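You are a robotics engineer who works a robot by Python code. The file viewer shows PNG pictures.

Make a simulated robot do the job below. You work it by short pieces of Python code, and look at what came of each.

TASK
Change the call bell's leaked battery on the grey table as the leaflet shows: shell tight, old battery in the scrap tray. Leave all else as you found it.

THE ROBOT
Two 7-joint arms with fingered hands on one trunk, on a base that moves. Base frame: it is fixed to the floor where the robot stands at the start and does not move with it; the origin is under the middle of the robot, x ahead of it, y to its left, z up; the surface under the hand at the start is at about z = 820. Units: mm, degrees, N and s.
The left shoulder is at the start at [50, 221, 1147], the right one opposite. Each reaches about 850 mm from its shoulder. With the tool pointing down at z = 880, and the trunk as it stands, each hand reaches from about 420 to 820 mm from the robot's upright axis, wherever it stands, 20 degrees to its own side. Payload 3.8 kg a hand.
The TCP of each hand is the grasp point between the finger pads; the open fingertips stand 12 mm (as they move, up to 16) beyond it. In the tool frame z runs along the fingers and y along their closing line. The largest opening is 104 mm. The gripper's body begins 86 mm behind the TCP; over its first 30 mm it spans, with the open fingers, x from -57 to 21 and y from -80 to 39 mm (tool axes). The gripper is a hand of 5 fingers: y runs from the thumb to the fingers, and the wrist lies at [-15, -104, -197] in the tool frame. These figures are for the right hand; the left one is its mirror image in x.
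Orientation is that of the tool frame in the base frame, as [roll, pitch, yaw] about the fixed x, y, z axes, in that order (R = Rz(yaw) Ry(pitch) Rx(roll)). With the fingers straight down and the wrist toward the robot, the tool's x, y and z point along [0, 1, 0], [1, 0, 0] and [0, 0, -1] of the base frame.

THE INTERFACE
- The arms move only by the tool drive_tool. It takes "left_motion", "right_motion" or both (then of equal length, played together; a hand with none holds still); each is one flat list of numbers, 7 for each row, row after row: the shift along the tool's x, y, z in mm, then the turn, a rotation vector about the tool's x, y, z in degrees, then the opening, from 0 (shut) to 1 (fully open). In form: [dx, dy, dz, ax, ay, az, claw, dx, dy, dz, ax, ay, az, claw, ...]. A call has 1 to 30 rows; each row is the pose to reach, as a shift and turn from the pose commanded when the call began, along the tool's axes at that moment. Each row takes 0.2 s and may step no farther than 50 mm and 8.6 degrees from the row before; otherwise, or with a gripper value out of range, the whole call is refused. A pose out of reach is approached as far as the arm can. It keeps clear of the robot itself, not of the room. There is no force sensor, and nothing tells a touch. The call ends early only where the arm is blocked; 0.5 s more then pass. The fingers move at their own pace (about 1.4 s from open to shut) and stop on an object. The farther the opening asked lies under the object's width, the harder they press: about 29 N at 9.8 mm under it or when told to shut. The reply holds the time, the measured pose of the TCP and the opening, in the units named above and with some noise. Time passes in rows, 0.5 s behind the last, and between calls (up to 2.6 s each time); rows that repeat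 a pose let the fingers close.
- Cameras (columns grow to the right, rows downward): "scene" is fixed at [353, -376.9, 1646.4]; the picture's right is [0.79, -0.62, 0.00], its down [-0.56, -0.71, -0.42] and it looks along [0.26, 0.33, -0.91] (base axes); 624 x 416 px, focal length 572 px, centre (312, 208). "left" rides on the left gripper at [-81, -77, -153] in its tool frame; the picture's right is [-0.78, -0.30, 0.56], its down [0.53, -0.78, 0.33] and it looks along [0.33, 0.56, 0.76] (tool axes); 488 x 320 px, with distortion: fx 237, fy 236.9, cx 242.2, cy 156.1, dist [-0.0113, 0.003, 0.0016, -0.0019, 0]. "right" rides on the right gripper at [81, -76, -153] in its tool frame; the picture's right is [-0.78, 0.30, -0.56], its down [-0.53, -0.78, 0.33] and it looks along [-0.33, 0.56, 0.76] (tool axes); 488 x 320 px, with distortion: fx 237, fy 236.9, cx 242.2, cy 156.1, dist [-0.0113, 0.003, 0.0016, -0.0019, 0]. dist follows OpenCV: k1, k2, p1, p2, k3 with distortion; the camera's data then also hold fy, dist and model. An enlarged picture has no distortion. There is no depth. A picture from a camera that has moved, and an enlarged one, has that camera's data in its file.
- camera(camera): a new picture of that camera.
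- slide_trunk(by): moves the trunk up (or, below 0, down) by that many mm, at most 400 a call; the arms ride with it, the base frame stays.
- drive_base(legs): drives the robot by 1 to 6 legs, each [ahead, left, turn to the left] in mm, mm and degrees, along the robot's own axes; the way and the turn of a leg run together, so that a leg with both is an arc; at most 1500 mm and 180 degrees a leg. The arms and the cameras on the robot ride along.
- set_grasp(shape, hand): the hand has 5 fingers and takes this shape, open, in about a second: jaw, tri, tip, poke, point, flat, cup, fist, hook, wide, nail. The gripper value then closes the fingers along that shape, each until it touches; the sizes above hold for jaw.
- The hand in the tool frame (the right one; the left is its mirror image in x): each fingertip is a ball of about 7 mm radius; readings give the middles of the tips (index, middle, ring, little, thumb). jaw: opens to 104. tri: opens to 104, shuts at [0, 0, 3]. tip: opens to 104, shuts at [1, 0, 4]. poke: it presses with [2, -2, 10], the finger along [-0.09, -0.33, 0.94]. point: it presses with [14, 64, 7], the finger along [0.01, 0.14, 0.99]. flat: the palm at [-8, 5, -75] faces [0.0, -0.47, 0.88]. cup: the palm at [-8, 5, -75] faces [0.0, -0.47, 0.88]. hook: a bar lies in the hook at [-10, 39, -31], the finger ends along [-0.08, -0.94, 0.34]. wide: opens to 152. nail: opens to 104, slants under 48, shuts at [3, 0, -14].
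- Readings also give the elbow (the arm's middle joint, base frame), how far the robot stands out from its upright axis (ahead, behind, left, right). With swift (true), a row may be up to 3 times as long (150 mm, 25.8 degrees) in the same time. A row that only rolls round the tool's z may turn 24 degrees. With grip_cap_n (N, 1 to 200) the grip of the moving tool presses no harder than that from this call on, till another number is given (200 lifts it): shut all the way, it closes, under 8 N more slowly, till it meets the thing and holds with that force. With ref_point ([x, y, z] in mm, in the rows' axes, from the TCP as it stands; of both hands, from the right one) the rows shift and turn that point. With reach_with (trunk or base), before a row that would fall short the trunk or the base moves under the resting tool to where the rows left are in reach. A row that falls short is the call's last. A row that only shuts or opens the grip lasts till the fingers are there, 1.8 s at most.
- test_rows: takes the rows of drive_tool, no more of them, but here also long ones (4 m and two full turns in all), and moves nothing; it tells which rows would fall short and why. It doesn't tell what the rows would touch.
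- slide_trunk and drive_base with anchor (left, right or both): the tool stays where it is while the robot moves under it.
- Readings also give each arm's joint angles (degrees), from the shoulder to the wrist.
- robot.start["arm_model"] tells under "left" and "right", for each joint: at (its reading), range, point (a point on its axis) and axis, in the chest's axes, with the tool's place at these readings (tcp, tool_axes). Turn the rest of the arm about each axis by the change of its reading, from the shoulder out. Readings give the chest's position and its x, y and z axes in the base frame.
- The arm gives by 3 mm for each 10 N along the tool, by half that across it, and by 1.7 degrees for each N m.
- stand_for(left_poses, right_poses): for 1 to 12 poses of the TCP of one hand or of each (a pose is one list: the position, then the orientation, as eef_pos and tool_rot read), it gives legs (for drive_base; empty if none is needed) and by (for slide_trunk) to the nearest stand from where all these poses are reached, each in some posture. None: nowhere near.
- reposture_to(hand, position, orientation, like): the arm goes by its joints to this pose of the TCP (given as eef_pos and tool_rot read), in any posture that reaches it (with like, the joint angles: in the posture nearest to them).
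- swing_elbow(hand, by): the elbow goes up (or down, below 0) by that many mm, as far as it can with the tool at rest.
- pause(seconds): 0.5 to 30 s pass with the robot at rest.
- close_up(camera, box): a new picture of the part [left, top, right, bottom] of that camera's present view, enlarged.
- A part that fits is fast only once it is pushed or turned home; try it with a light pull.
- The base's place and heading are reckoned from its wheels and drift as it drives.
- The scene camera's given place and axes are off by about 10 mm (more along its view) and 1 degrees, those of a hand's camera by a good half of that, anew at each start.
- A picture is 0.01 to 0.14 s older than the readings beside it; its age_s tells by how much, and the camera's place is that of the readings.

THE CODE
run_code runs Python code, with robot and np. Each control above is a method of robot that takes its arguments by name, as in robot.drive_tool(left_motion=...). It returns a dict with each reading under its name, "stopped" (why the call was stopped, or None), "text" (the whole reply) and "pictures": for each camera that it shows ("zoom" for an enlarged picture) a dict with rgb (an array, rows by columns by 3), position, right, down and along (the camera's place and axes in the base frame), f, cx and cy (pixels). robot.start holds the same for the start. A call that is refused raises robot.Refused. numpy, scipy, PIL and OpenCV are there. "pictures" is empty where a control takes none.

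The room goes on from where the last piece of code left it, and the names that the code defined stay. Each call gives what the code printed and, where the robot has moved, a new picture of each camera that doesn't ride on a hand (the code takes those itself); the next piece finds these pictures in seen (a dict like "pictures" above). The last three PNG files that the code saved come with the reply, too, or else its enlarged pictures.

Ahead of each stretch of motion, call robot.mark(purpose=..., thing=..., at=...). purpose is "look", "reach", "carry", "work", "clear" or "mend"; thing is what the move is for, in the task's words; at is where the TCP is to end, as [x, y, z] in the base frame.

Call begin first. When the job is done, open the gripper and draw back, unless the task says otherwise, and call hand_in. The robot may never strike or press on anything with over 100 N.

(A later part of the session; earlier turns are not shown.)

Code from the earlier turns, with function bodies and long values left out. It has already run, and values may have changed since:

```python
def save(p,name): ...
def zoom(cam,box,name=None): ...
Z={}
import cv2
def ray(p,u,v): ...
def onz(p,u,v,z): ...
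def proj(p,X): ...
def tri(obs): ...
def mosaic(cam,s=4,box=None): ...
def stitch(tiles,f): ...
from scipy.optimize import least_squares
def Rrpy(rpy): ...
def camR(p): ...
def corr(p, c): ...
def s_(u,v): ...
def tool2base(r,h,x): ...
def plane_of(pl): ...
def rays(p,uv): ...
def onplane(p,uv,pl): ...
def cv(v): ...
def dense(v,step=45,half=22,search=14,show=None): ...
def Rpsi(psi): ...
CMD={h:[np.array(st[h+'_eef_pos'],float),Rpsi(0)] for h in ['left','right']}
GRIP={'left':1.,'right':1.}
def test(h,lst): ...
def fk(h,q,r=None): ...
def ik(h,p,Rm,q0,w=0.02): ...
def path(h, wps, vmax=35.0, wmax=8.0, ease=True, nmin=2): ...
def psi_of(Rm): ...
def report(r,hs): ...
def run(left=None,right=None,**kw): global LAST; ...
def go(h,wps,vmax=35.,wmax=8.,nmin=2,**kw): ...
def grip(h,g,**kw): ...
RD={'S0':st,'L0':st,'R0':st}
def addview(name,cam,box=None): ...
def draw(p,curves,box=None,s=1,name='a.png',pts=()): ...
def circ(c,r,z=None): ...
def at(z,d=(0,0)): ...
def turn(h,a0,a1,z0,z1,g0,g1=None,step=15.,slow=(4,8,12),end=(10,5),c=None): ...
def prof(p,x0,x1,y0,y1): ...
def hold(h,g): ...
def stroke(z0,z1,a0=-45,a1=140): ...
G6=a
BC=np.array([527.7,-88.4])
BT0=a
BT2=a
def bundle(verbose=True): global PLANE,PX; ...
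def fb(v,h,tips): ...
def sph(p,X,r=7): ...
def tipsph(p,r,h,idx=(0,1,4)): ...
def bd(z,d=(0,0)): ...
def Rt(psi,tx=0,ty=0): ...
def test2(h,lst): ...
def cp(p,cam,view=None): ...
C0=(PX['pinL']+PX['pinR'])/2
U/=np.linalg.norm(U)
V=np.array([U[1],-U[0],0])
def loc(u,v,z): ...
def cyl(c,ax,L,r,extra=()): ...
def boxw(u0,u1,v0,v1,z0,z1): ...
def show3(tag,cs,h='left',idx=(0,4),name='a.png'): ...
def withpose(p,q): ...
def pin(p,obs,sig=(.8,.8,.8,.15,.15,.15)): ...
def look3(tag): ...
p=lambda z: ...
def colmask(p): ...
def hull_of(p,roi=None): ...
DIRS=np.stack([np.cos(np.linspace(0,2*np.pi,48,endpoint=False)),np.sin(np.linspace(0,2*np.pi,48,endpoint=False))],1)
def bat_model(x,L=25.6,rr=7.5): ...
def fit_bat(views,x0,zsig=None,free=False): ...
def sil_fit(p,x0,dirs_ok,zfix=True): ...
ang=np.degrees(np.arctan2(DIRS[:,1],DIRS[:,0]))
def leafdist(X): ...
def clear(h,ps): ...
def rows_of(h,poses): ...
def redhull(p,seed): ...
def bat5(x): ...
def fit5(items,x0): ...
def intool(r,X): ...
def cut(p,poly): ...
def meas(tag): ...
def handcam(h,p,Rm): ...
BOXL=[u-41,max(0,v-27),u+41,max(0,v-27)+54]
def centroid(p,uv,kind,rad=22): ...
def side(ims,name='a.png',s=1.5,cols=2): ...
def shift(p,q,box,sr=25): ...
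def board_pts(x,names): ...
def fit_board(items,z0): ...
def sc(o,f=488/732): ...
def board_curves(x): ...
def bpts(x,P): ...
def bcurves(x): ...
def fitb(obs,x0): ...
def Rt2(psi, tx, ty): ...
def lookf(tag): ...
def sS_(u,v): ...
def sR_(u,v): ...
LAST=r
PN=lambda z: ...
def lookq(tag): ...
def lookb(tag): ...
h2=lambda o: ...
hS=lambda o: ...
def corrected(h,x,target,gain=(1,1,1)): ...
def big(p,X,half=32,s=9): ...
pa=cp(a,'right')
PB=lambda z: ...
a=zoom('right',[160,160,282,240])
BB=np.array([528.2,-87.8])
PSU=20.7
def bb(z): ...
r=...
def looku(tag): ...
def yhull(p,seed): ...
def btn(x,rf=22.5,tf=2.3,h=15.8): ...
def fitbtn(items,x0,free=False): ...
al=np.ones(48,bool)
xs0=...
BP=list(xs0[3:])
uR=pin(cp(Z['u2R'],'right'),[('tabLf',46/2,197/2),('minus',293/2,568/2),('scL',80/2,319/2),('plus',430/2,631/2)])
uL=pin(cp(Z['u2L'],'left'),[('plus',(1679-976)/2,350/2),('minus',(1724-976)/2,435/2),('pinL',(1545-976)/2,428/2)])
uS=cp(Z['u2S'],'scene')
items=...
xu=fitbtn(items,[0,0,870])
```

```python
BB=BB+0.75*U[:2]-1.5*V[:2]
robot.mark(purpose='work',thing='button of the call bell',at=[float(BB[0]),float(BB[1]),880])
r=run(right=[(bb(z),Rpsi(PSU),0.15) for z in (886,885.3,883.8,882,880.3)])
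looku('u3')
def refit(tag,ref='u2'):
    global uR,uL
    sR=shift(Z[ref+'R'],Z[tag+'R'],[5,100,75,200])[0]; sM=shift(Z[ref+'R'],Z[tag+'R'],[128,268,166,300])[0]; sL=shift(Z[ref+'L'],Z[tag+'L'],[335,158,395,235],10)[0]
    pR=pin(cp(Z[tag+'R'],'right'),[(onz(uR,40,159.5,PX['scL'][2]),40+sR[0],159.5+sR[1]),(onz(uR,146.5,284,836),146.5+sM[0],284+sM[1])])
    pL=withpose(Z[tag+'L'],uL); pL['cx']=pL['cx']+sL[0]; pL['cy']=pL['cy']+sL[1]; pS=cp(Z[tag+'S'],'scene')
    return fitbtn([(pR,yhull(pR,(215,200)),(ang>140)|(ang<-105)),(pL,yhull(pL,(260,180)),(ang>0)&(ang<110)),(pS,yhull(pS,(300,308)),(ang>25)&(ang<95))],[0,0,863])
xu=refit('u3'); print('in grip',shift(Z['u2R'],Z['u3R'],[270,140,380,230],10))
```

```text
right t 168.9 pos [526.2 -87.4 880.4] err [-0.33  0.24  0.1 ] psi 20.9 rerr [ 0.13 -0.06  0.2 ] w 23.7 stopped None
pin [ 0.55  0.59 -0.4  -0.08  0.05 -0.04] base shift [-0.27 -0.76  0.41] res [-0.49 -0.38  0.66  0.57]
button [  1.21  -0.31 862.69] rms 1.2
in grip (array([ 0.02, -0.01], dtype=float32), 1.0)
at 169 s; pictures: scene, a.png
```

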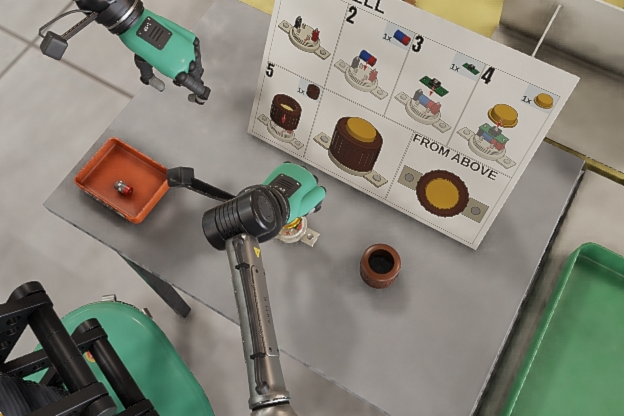

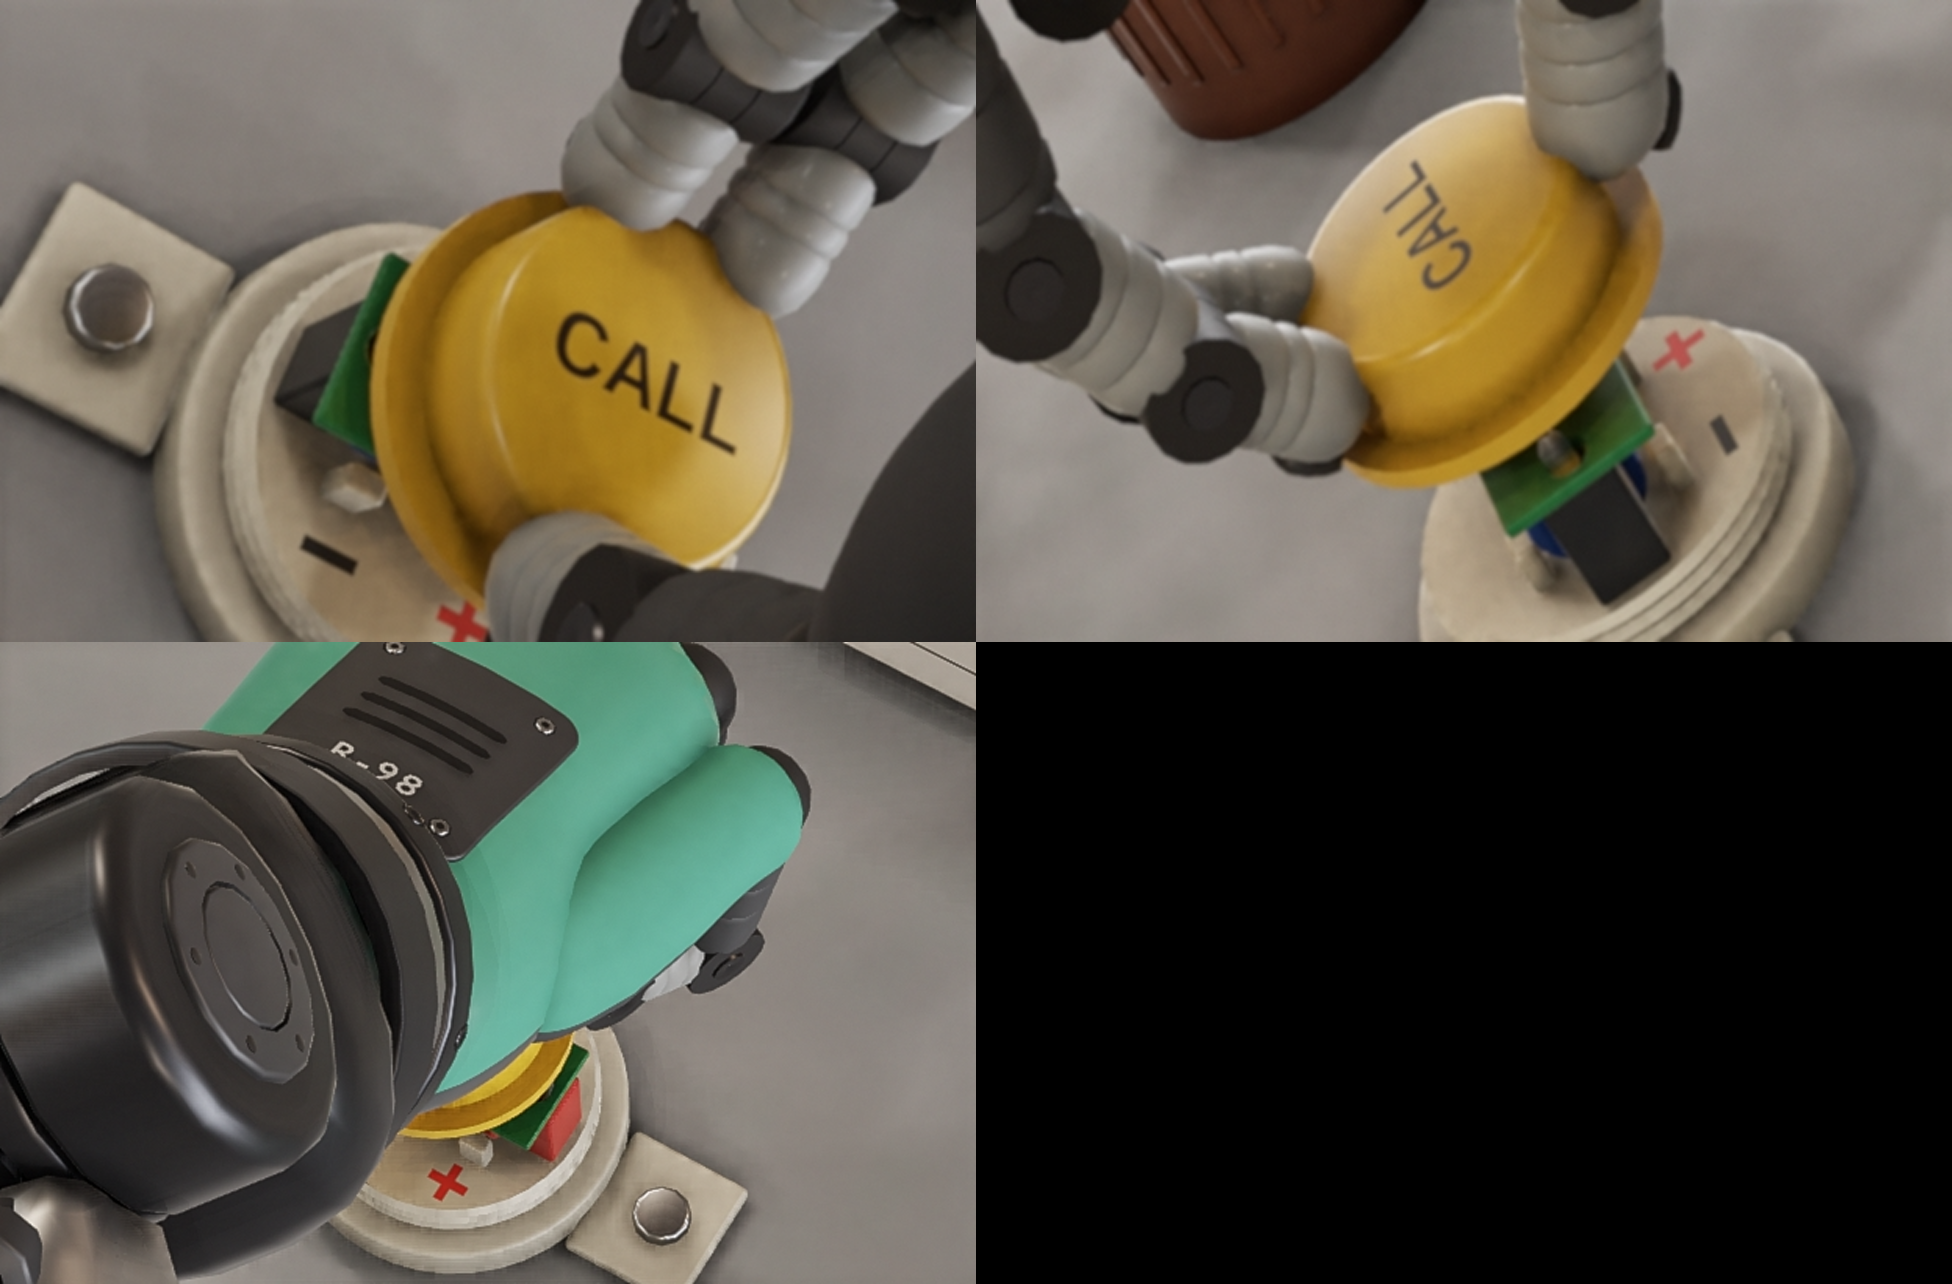

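```python
BB=BB-0.5*U[:2]
r=run(right=[(bb(z),Rpsi(PSU),0.15) for z in (879,877.5,876,875,875)])
looku('u4'); xu=refit('u4','u2'); print('in grip',shift(Z['u2R'],Z['u4R'],[270,140,380,230],10),'base vs first seated',shift(BT0,Z['u4R'],[20,110,90,190]),'button vs first',shift(BT0,Z['u4R'],[270,140,380,230]))
r=run(right=[(bb(z),Rpsi(PSU),0.15) for z in (877.5,880,881.5)])
looku('u5'); xu=refit('u5','u2'); print('in grip',shift(Z['u2R'],Z['u5R'],[270,140,380,230],10))
for t in ('u3','u4','u5'): print(t,'L text',shift(Z['u3L'],Z[t+'L'],[198,75,252,150],12),'L base',shift(Z['u3L'],Z[t+'L'],[335,158,395,235],10),'L board',shift(Z['u3L'],Z[t+'L'],[255,235,330,272],10))
side([Z['u4R'],Z['u4L'],Z['u5R'],Z['u5L']])
```

```text
right t 170.0 pos [527.3 -88.6 880.1] err [ 0.59 -0.5   5.1 ] psi 20.8 rerr [ 0.01 -0.32  0.1 ] w 24.0 stopped None
pin [ 0.27  0.39 -0.4  -0.06  0.02 -0.01] base shift [-0.32 -0.43  0.32] res [-0.3  -0.58  0.38  0.69]
button [  0.66  -0.76 862.09] rms 1.07
in grip (array([1.27, 1.07], dtype=float32), 0.99) base vs first seated (array([2.06, 4.09], dtype=float32), 0.98) button vs first (array([-4.24,  6.41], dtype=float32), 0.88)
right t 170.9 pos [525.9 -88.6 883.4] err [-0.81 -0.5   1.9 ] psi 20.9 rerr [-0.09 -0.04  0.2 ] w 24.0 stopped None
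pin [ 0.43 -0.1  -0.32  0.01  0.04  0.  ] base shift [ 0.08 -0.15  0.51] res [-0.4  -0.77  0.53  0.71]
button [  0.62  -1.08 864.36] rms 1.14
in grip (array([0.73, 1.09], dtype=float32), 0.99)
u3 L text (array([-0., -0.], dtype=float32), 1.0) L base (array([-0.01,  0.02], dtype=float32), 1.0) L board (array([-0.01,  0.03], dtype=float32), 1.0)
u4 L text (array([1.04, 1.01], dtype=float32), 1.0) L base (array([-1.73,  1.6 ], dtype=float32), 0.98) L board (array([-1.85,  1.86], dtype=float32), 1.0)
u5 L text (array([-0.69, -8.62], dtype=float32), 0.98) L base (array([0.31, 0.52], dtype=float32), 0.99) L board (array([0.08, 0.3 ], dtype=float32), 0.98)
at 171 s; pictures: scene, a.png
```

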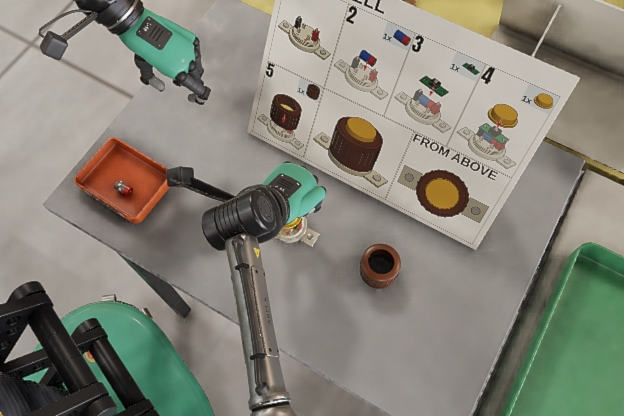

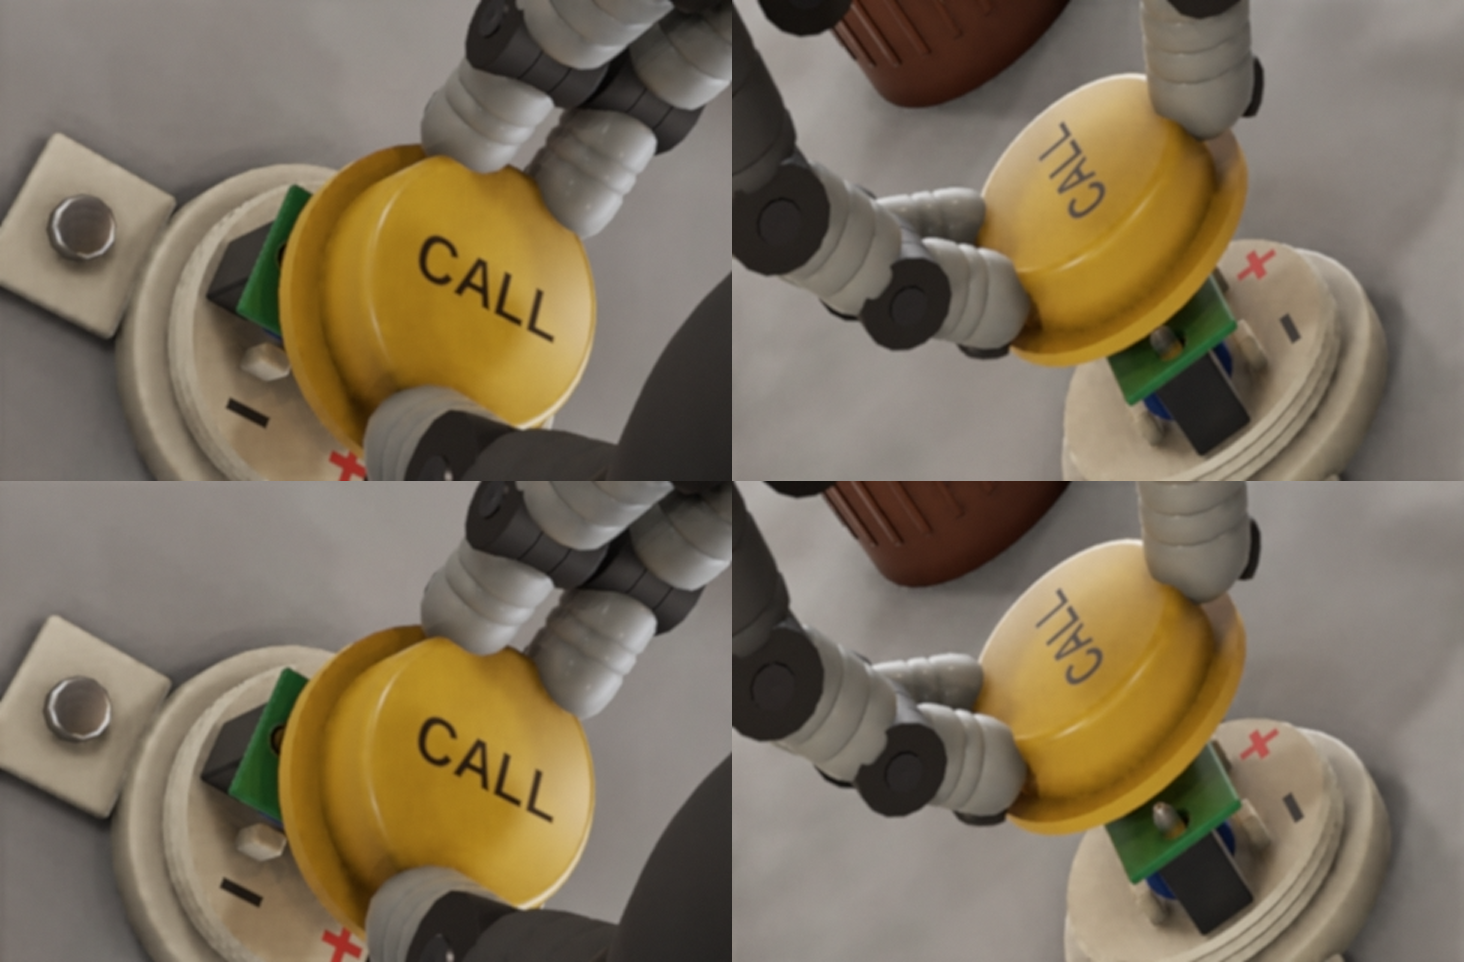

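```python
BB=BB-0.3*U[:2]+0.8*V[:2]
robot.mark(purpose='carry',thing='button of the call bell',at=[float(BB[0]),float(BB[1]),879.3])
r=run(right=[(bb(880.5),Rpsi(PSU),0.15),(bb(879.2),Rpsi(PSU),0.15),(bb(879.2),Rpsi(PSU),0.5)])
print(r['right_fingertips'])
if r['right_grip_width']>45:
    robot.mark(purpose='reach',thing='shell of the call bell',at=[590,-232,848])
    r=go('right',[(bb(900),PSU+2,0.52),([555,-150,912],42,0.68),([590,-232,900],60,0.78),([590,-232,886],60,0.78)],vmax=28)
    Z['bu2']=zoom('scene',[240,175,344,244]); l=zoom('left',[BOXL[0]-6,BOXL[1]-6,BOXL[2]-6,BOXL[3]-6]); a=zoom('right',[110,140,310,271]); RD['s1']=LAST
    print('button vs first',shift(Z['open'],Z['bu2'],[235,180,330,260],10),shift(Z['open'],Z['bu2'],[225,280,330,326],10))
    side([Z['bu2'],Z['open'],l,a])
```

```text
right t 173.0 pos [527.  -87.8 880.5] err [-0.56  0.3   1.3 ] psi 20.9 rerr [-0.09 -0.04  0.2 ] w 52.0 stopped None
[[9.2, 32.1, 4.0], [-8.5, 33.4, 4.7], [-24.1, -8.5, -57.4], [-36.9, -8.3, -62.2], [-0.2, -33.9, 2.9]]
right t 175.0 pos [ 590.2 -232.8  886.1] err [ 0.2 -0.8  0.1] psi 60.2 rerr [0.1  0.17 0.2 ] w 81.9 stopped None
button vs first (array([-3.36,  0.84], dtype=float32), 0.84) (array([-1.31,  0.08], dtype=float32), 0.94)
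at 175 s; pictures: scene, a.png
```

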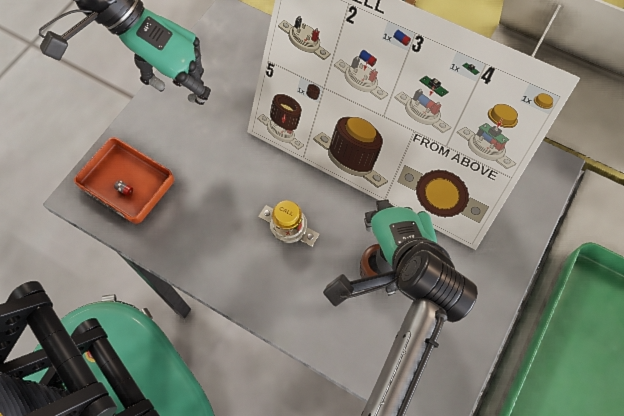

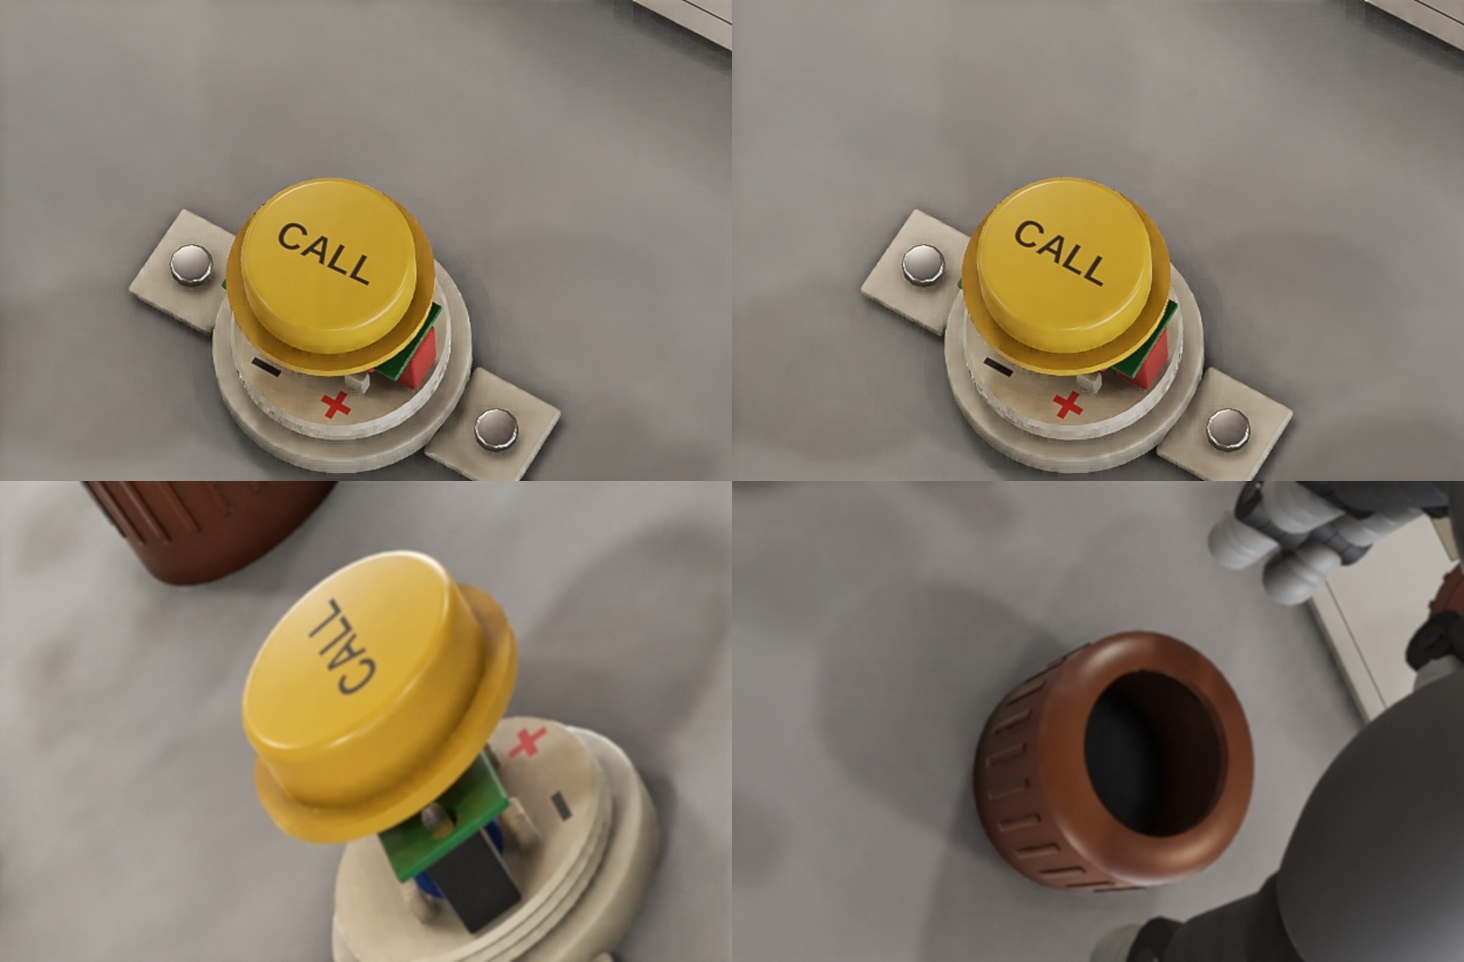

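```python
def bhull(p,seed):
    im=np.array(p['rgb']).astype(float); r_,g_,b_=im[...,0],im[...,1],im[...,2]
    m=((r_>1.3*g_+3)&(g_<0.68*r_)&(r_>25)).astype(np.uint8); m=cv2.morphologyEx(m,cv2.MORPH_OPEN,np.ones((3,3),np.uint8)); m=cv2.morphologyEx(m,cv2.MORPH_CLOSE,np.ones((7,7),np.uint8))
    n_,lab=cv2.connectedComponents(m); m=(lab==lab[seed[1],seed[0]]).astype(np.uint8)
    return cv2.convexHull(max(cv2.findContours(m,cv2.RETR_EXTERNAL,cv2.CHAIN_APPROX_NONE)[0],key=len))[:,0]+.5
def shl(x,rs=28.5,h=41.,ch=3.):
    c_=np.array(x[:3]); return [circ(c_,rs),circ(c_+[0,0,h-ch],rs),circ(c_+[0,0,h-ch*.3],rs-ch*.3),circ(c_+[0,0,h],rs-ch)]
SP=[28.5,41,3.]
def fitshl(items,x0,free=False,zfix=False):
    def f(x):
        cc=np.vstack(shl(x[:3],*(x[3:] if free else SP)))
        return np.concatenate([((proj(p,cc)@DIRS.T).max(0)-(h@DIRS.T).max(0)-.5)[ok] for p,h,ok in items]+[[(x[2]-x0[2])*(20 if zfix else 0.01)]])
    s=least_squares(f,list(x0)+(SP if free else []),loss='soft_l1'); print('shell',s.x,'u,v',np.array([(s.x[:3]-C0)@U,(s.x[:3]-C0)@V]),'rms',np.sqrt(np.mean(s.fun**2)).round(2)); return s.x
pS=cp(Z['sh'],'scene'); pa=cp(a,'right')
xs=fitshl([(pS,bhull(pS,(320,280)),al),(pa,bhull(pa,(200,200)),al)],[590,-232,819.4],free=True,zfix=True); SP=list(xs[3:])
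fitshl([(pa,bhull(pa,(200,200)),al)],[590,-232,819.4],zfix=True); fitshl([(pS,bhull(pS,(320,280)),al)],[590,-232,819.4],zfix=True)
side([draw(pS,shl(xs[:3],*SP)+[circ(xs[:3]+[0,0,SP[1]],19.5)],None,1.5,None),draw(pa,shl(xs[:3],*SP)+[circ(xs[:3]+[0,0,SP[1]],19.5)],None,1.5,None)])
print('tight at first'); p_=cv('R2'); p2=cv('Sb2')
xt=fitshl([(p_,bhull(p_,(780,880)),al),(p2,bhull(p2,(300,295)),(ang>5)&(ang<175))],[527.7,-88.3,828])
```

```text
shell [ 590.26 -232.22  819.37   28.99   38.01   -0.05] u,v [-156.81    6.93] rms 2.97
shell [ 589.55 -232.52  819.41] u,v [-156.83    6.17] rms 2.54
shell [ 590.5  -232.11  819.4 ] u,v [-156.8    7.2] rms 3.0
tight at first
shell [527.52 -88.4  828.76] u,v [-0.06 -0.2 ] rms 8.4
at 175 s; pictures: a.png
```

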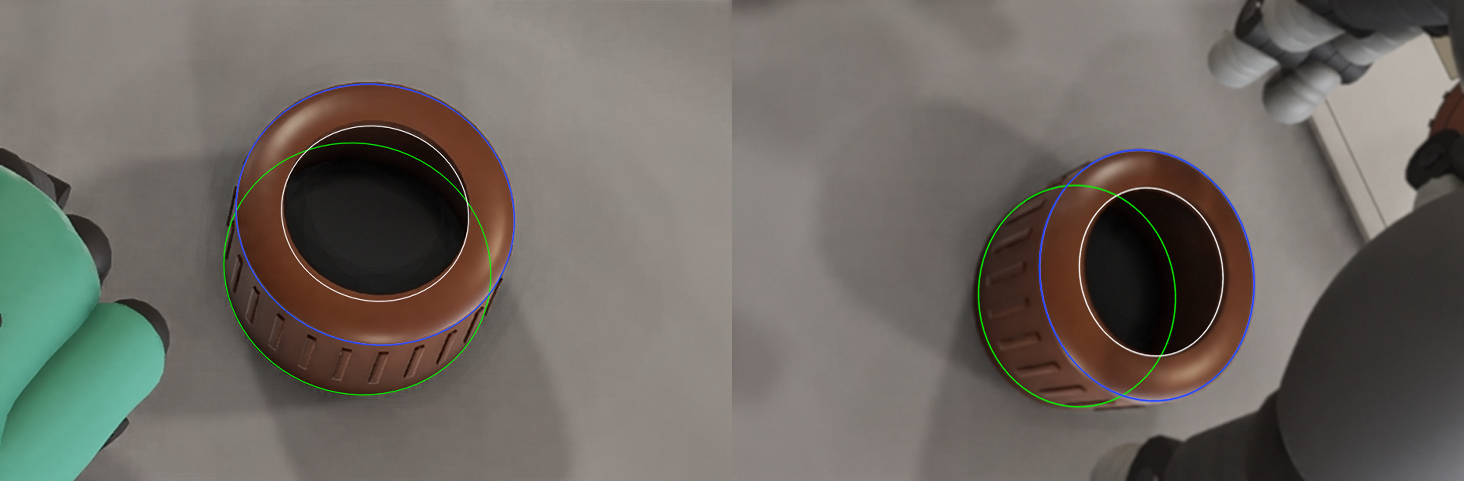

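```python
PSh=lambda z:np.array([590.1,-231.8,z])
robot.mark(purpose='reach',thing='shell of the call bell',at=[590.1,-231.8,847.5])
r=run(right=[(PSh(z),Rpsi(60),0.75) for z in (878,866,855,849,847.5)]+[(PSh(847.5),Rpsi(60),0.25)])
print(r['right_fingertips']); a=zoom('right',[130,140,330,271]); print('in grip vs before',shift(G6,a,[160,110,250,250],12))
robot.mark(purpose='carry',thing='shell of the call bell',at=[527.7,-88.3,864])
BS=np.array([528.3,-88.6])
def bs(z): return np.array([BS[0],BS[1],z])
r=go('right',[(PSh(872),64,0.25),([562,-175,918],100,0.25),(bs(922)+[1,-3,0],137,0.25),(bs(912),140,0.25)],vmax=26)
def looks(tag):
    Z[tag+'R']=zoom('right',[130,140,330,271]); Z[tag+'L']=zoom('left',[BOXL[0]-22,0,BOXL[0]+78,66]); Z[tag+'S']=zoom('scene',[235,168,351,245]); RD[tag]=LAST
    side([Z[tag+x] for x in 'RLS'],s=2)
looks('s2')
```

```text
right t 177.6 pos [ 589.  -232.   847.7] err [-1.1 -0.2  0.2] psi 60.2 rerr [0.05 0.09 0.2 ] w 44.5 stopped None
[[8.8, 32.2, 3.3], [-10.4, 31.5, 4.6], [-24.6, -7.5, -60.1], [-36.4, -6.8, -64.5], [0.3, -31.9, 3.5]]
in grip vs before (array([4.03, 0.22], dtype=float32), 0.95)
right t 180.6 pos [527.1 -88.7 913.4] err [-1.2 -0.1  1.4] psi 140.1 rerr [0.14 0.01 0.1 ] w 43.1 stopped None
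at 181 s; pictures: scene, a.png
```

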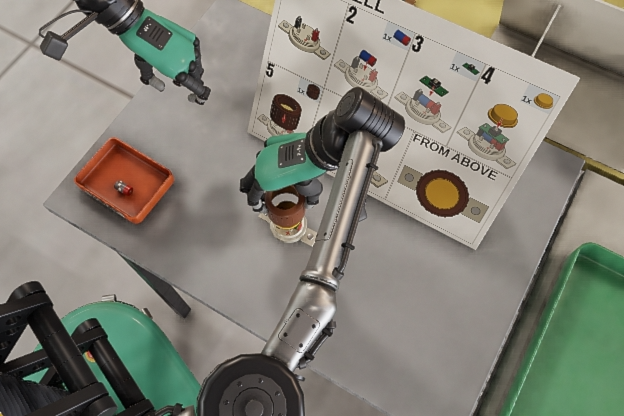

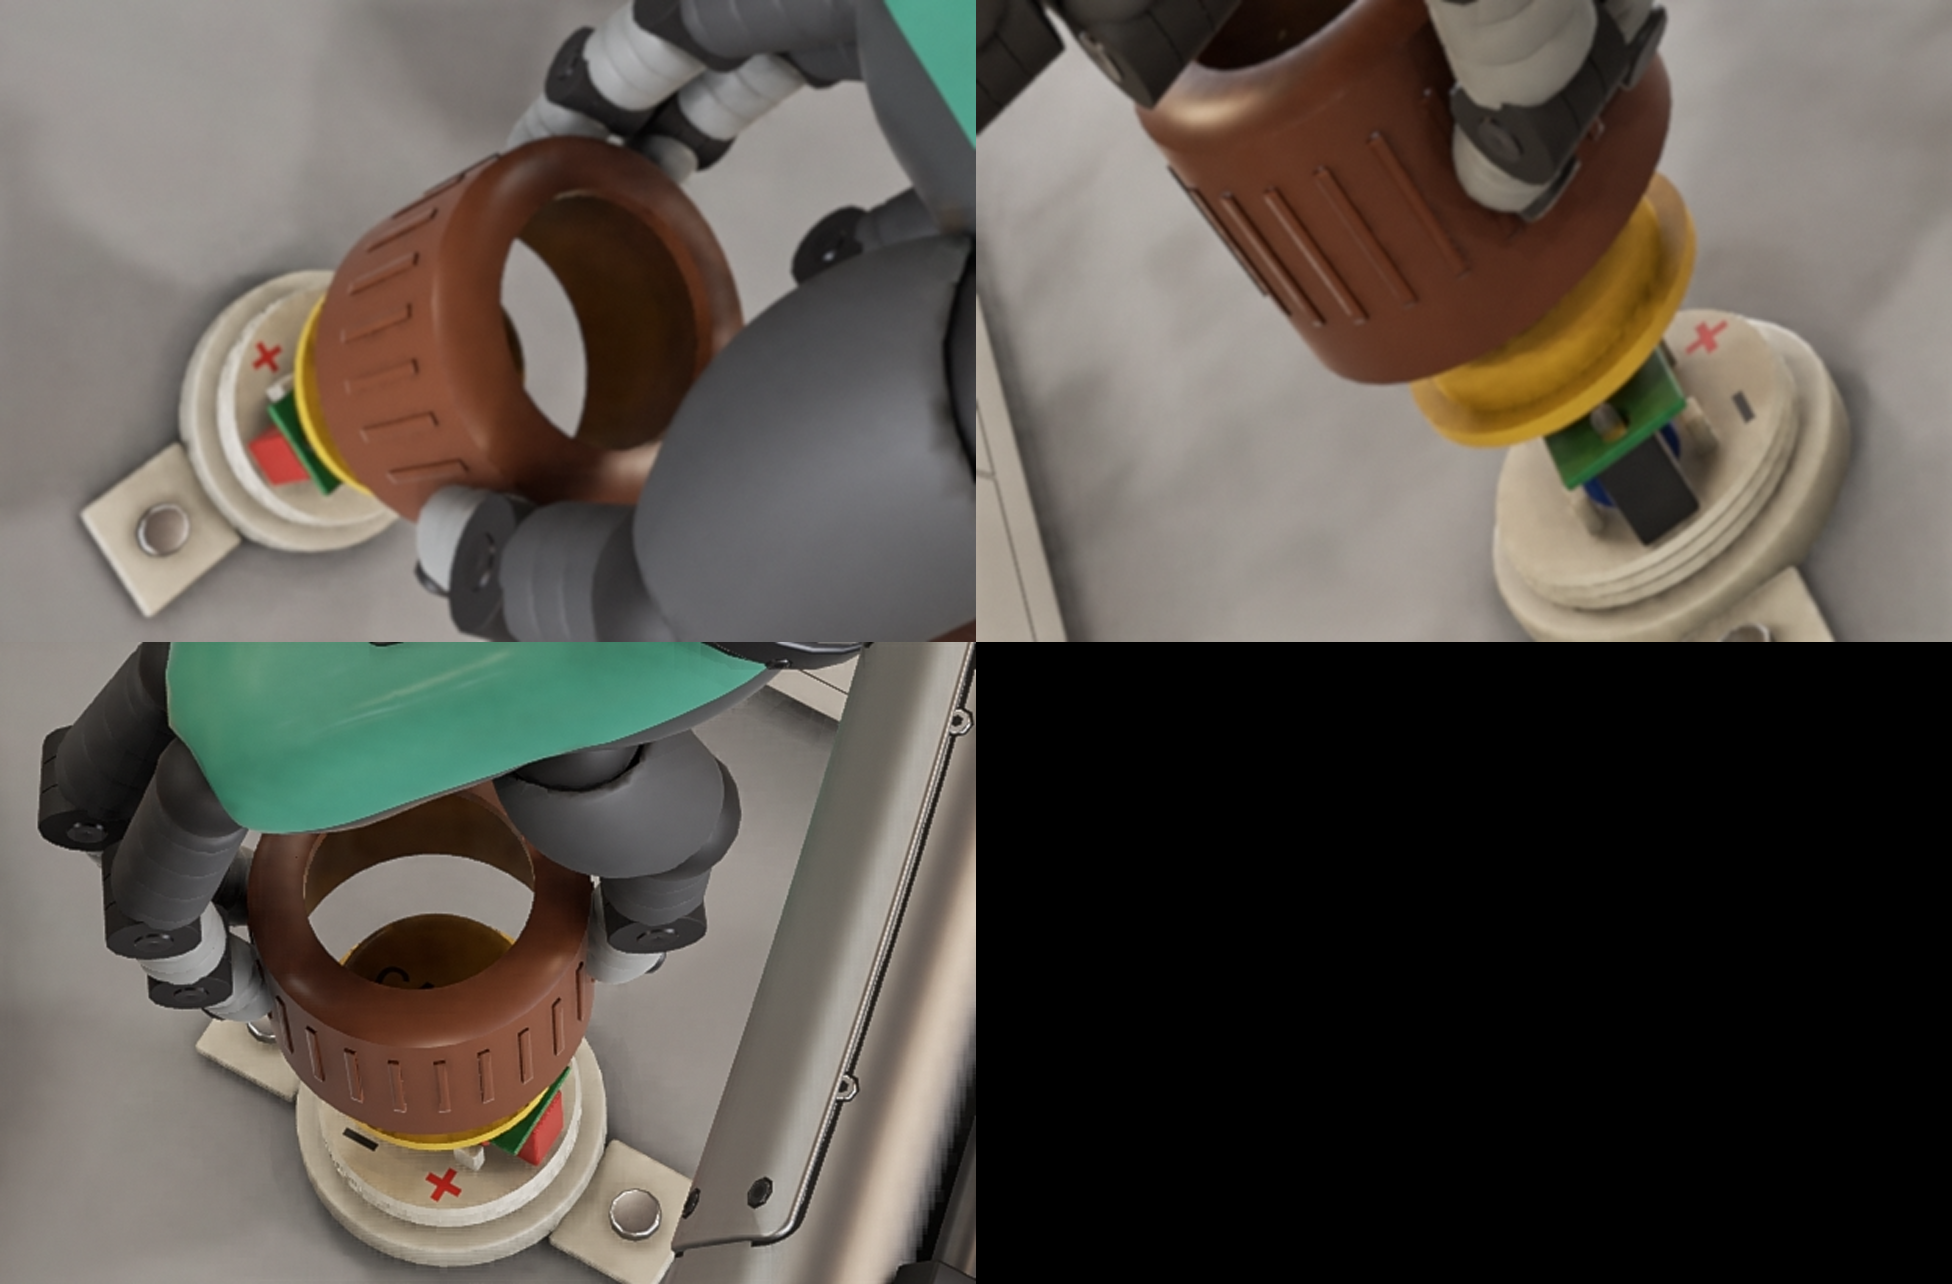

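```python
def bhull(p,seed):
    im=np.array(p['rgb']).astype(float); r_,g_,b_=im[...,0],im[...,1],im[...,2]
    m=((r_>1.25*g_+3)&(r_<2.6*g_)&(b_>0.52*g_)&(r_>25)).astype(np.uint8); m=cv2.morphologyEx(m,cv2.MORPH_OPEN,np.ones((5,5),np.uint8)); m=cv2.morphologyEx(m,cv2.MORPH_CLOSE,np.ones((7,7),np.uint8))
    n_,lab=cv2.connectedComponents(m); m=(lab==lab[seed[1],seed[0]]).astype(np.uint8)
    return cv2.convexHull(max(cv2.findContours(m,cv2.RETR_EXTERNAL,cv2.CHAIN_APPROX_NONE)[0],key=len))[:,0]+.5
sR=pin(cp(Z['s2R'],'right'),[('plus',267/2,356/2),('tabRn',81/2,515/2),('tabRf',148/2,616/2)])
sL=pin(cp(Z['s2L'],'left'),[('plus',(1706-976)/2,338/2),('minus',(1744-976)/2,407/2)]); sS=cp(Z['s2S'],'scene')
SP=[28.9,38.0,0.]
items=[(sR,bhull(sR,(195,150)),(ang>140)|(ang<-75)),(sL,bhull(sL,(250,130)),(ang>0)&(ang<175)),(sS,bhull(sS,(270,270)),(ang>15)&(ang<165))]
xs=fitshl(items,[527.7,-88.3,884])
side([draw(p,shl(xs[:3],*SP)[:2]+[circ(xs[:3]+[0,0,40.5],19.3)],None,2,None) for p,h,o in items],s=1.3,cols=3)
```

```text
pin [ 0.09 -0.15  0.05  0.01  0.02  0.03] base shift [-0.13  0.11  0.06] res [-0.02  0.35  0.12 -1.25 -0.05  0.84]
pin [-0.11  0.01  0.02  0.   -0.02 -0.  ] base shift [0.1  0.01 0.04] res [ 0.39 -0.26 -0.43  0.25]
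shell [527.09 -85.66 881.38] u,v [2.65 0.38] rms 5.54
at 181 s; pictures: a.png
```

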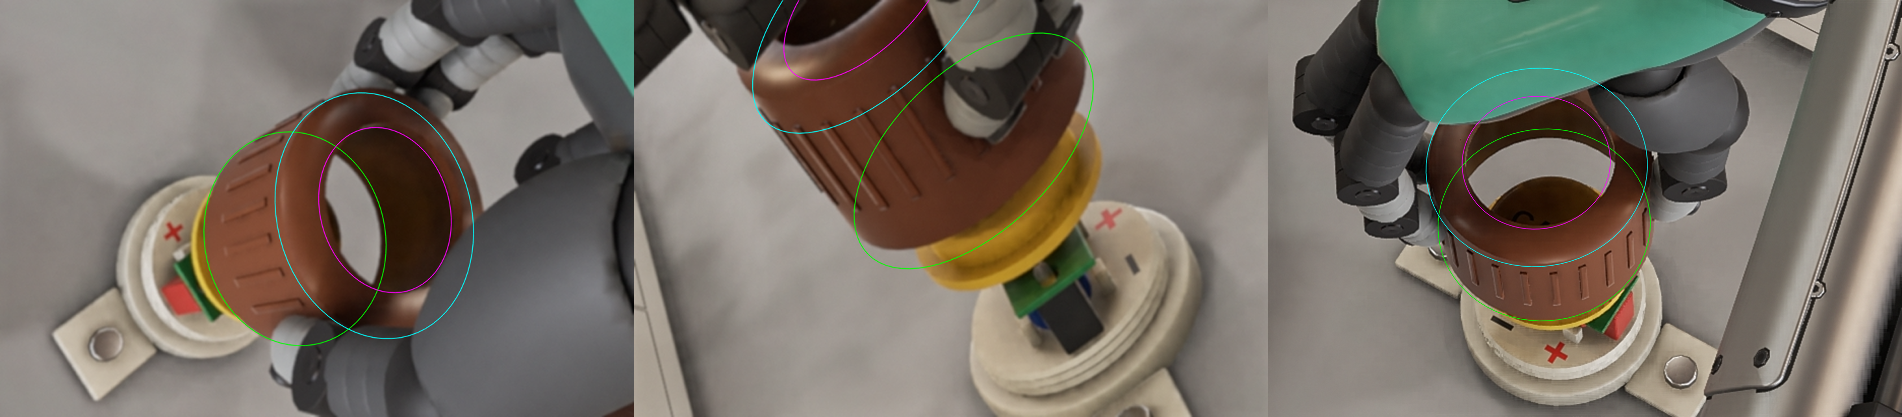

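```python
print(CMD, GRIP, BS, BC)
looks('s3')
```

```text
{'left': [array([505., 150., 928.]), array([[ 0.88,  0.47,  0.  ],
       [ 0.47, -0.88, -0.  ],
       [-0.  ,  0.  , -1.  ]])], 'right': [array([528.3, -88.6, 912. ]), array([[-0.64, -0.77, -0.  ],
       [-0.77,  0.64,  0.  ],
       [ 0.  ,  0.  , -1.  ]])]} {'left': 0.4, 'right': 0.25} [528.3 -88.6] [527.7 -88.4]
at 181 s; pictures: a.png
```

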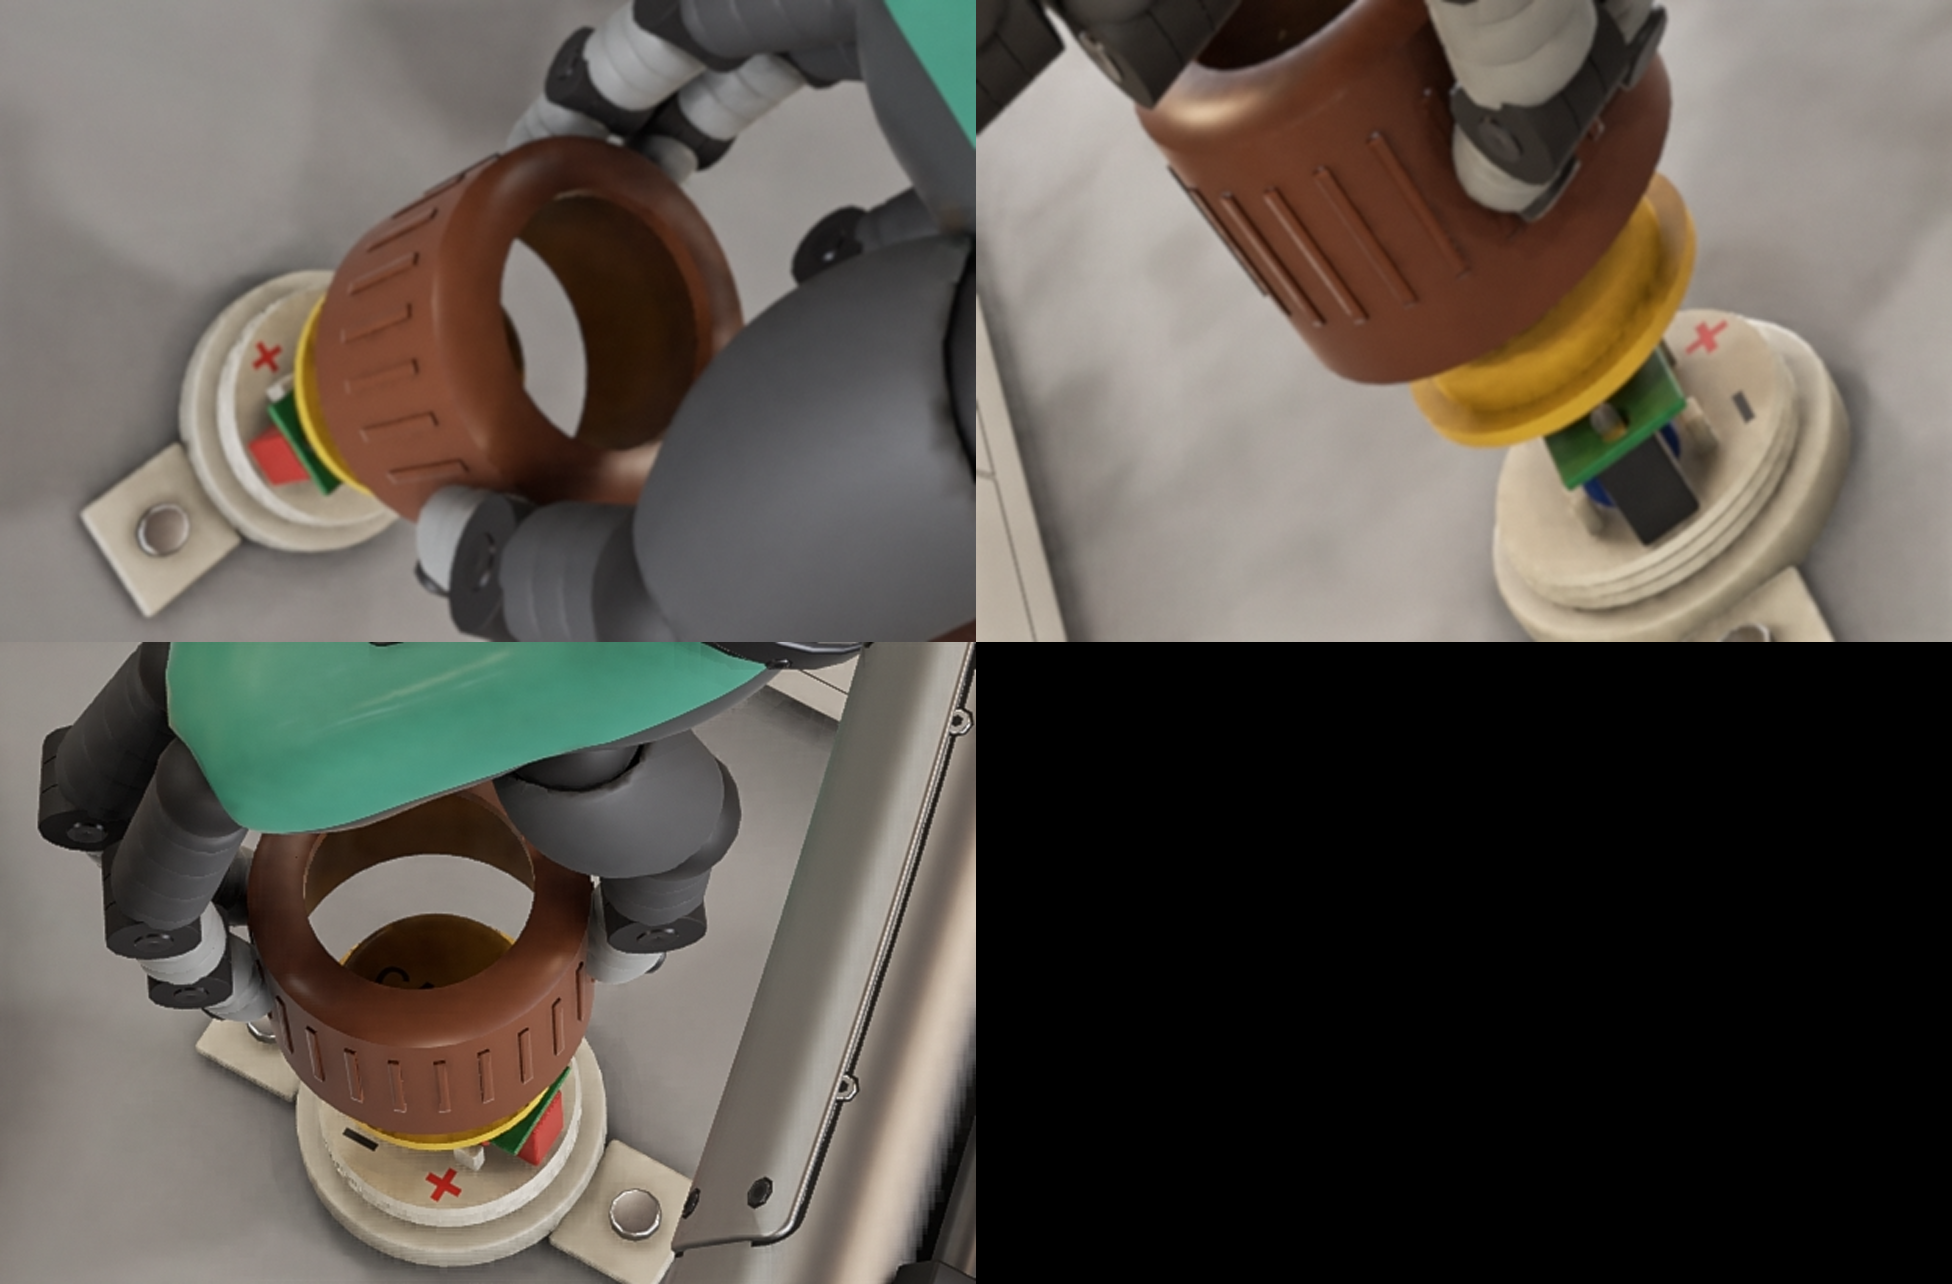

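```python
print(SP, DIRS.shape)
try:
    print([ (len(h), ok.astype(int)) for p,h,ok in items])
except Exception as e: print(e)
print(np.degrees(np.arctan2(DIRS[:,1],DIRS[:,0])))
for t in ['s2R','s2L','s2S']:
    print(t, np.array(Z[t]['rgb']).shape)
im=np.array(Z['s2L']['rgb']).astype(int)
print(im[180,200],im[150,270],im[150,290],im[160,280],im[140,300],im[130,320],im[100,335])
print(list(PX.keys()))
side([Z['s2R'],Z['s2L'],Z['s2S']],s=2)
```

```text
[28.9, 38.0, 0.0] (48, 2)
[(48, array([0, 0, 0, 0, 0, 0, 0, 0, 0, 0, 0, 0, 0, 0, 0, 0, 0, 0, 0, 1, 1, 1, 1, 1, 1, 1, 1, 1, 1, 1, 1, 1, 1, 1, 1, 1, 1, 1, 1, 0, 0, 0, 0, 0, 0, 0, 0,
       0])), (21, array([0, 1, 1, 1, 1, 1, 1, 1, 1, 1, 1, 1, 1, 1, 1, 1, 1, 1, 1, 1, 1, 1, 1, 1, 0, 0, 0, 0, 0, 0, 0, 0, 0, 0, 0, 0, 0, 0, 0, 0, 0, 0, 0, 0, 0, 0, 0,
       0])), (37, array([0, 0, 0, 1, 1, 1, 1, 1, 1, 1, 1, 1, 1, 1, 1, 1, 1, 1, 1, 1, 1, 1, 0, 0, 0, 0, 0, 0, 0, 0, 0, 0, 0, 0, 0, 0, 0, 0, 0, 0, 0, 0, 0, 0, 0, 0, 0,
       0]))]
[   0.     7.5   15.    22.5   30.    37.5   45.    52.5   60.    67.5   75.    82.5   90.    97.5  105.   112.5  120.   127.5  135.   142.5  150.
  157.5  165.   172.5  180.  -172.5 -165.  -157.5 -150.  -142.5 -135.  -127.5 -120.  -112.5 -105.   -97.5  -90.   -82.5  -75.   -67.5  -60.   -52.5
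  -45.   -37.5  -30.   -22.5  -15.    -7.5]
s2R (321, 488, 3)
s2L (321, 488, 3)
s2S (416, 624, 3)
[94 55 39] [85 45 29] [85 47 26] [81 48 20] [86 47 25] [120  83  23] [167 130  76]
['tabRf', 'tabLf', 'tabRn', 'tabLn', 'C', 'Lb', 'minus', 'plus', 'bLf', 'bLn', 'bRf', 'stem', 'scL', 'pinL', 'pinR', 'spot']
at 181 s; pictures: a.png
```

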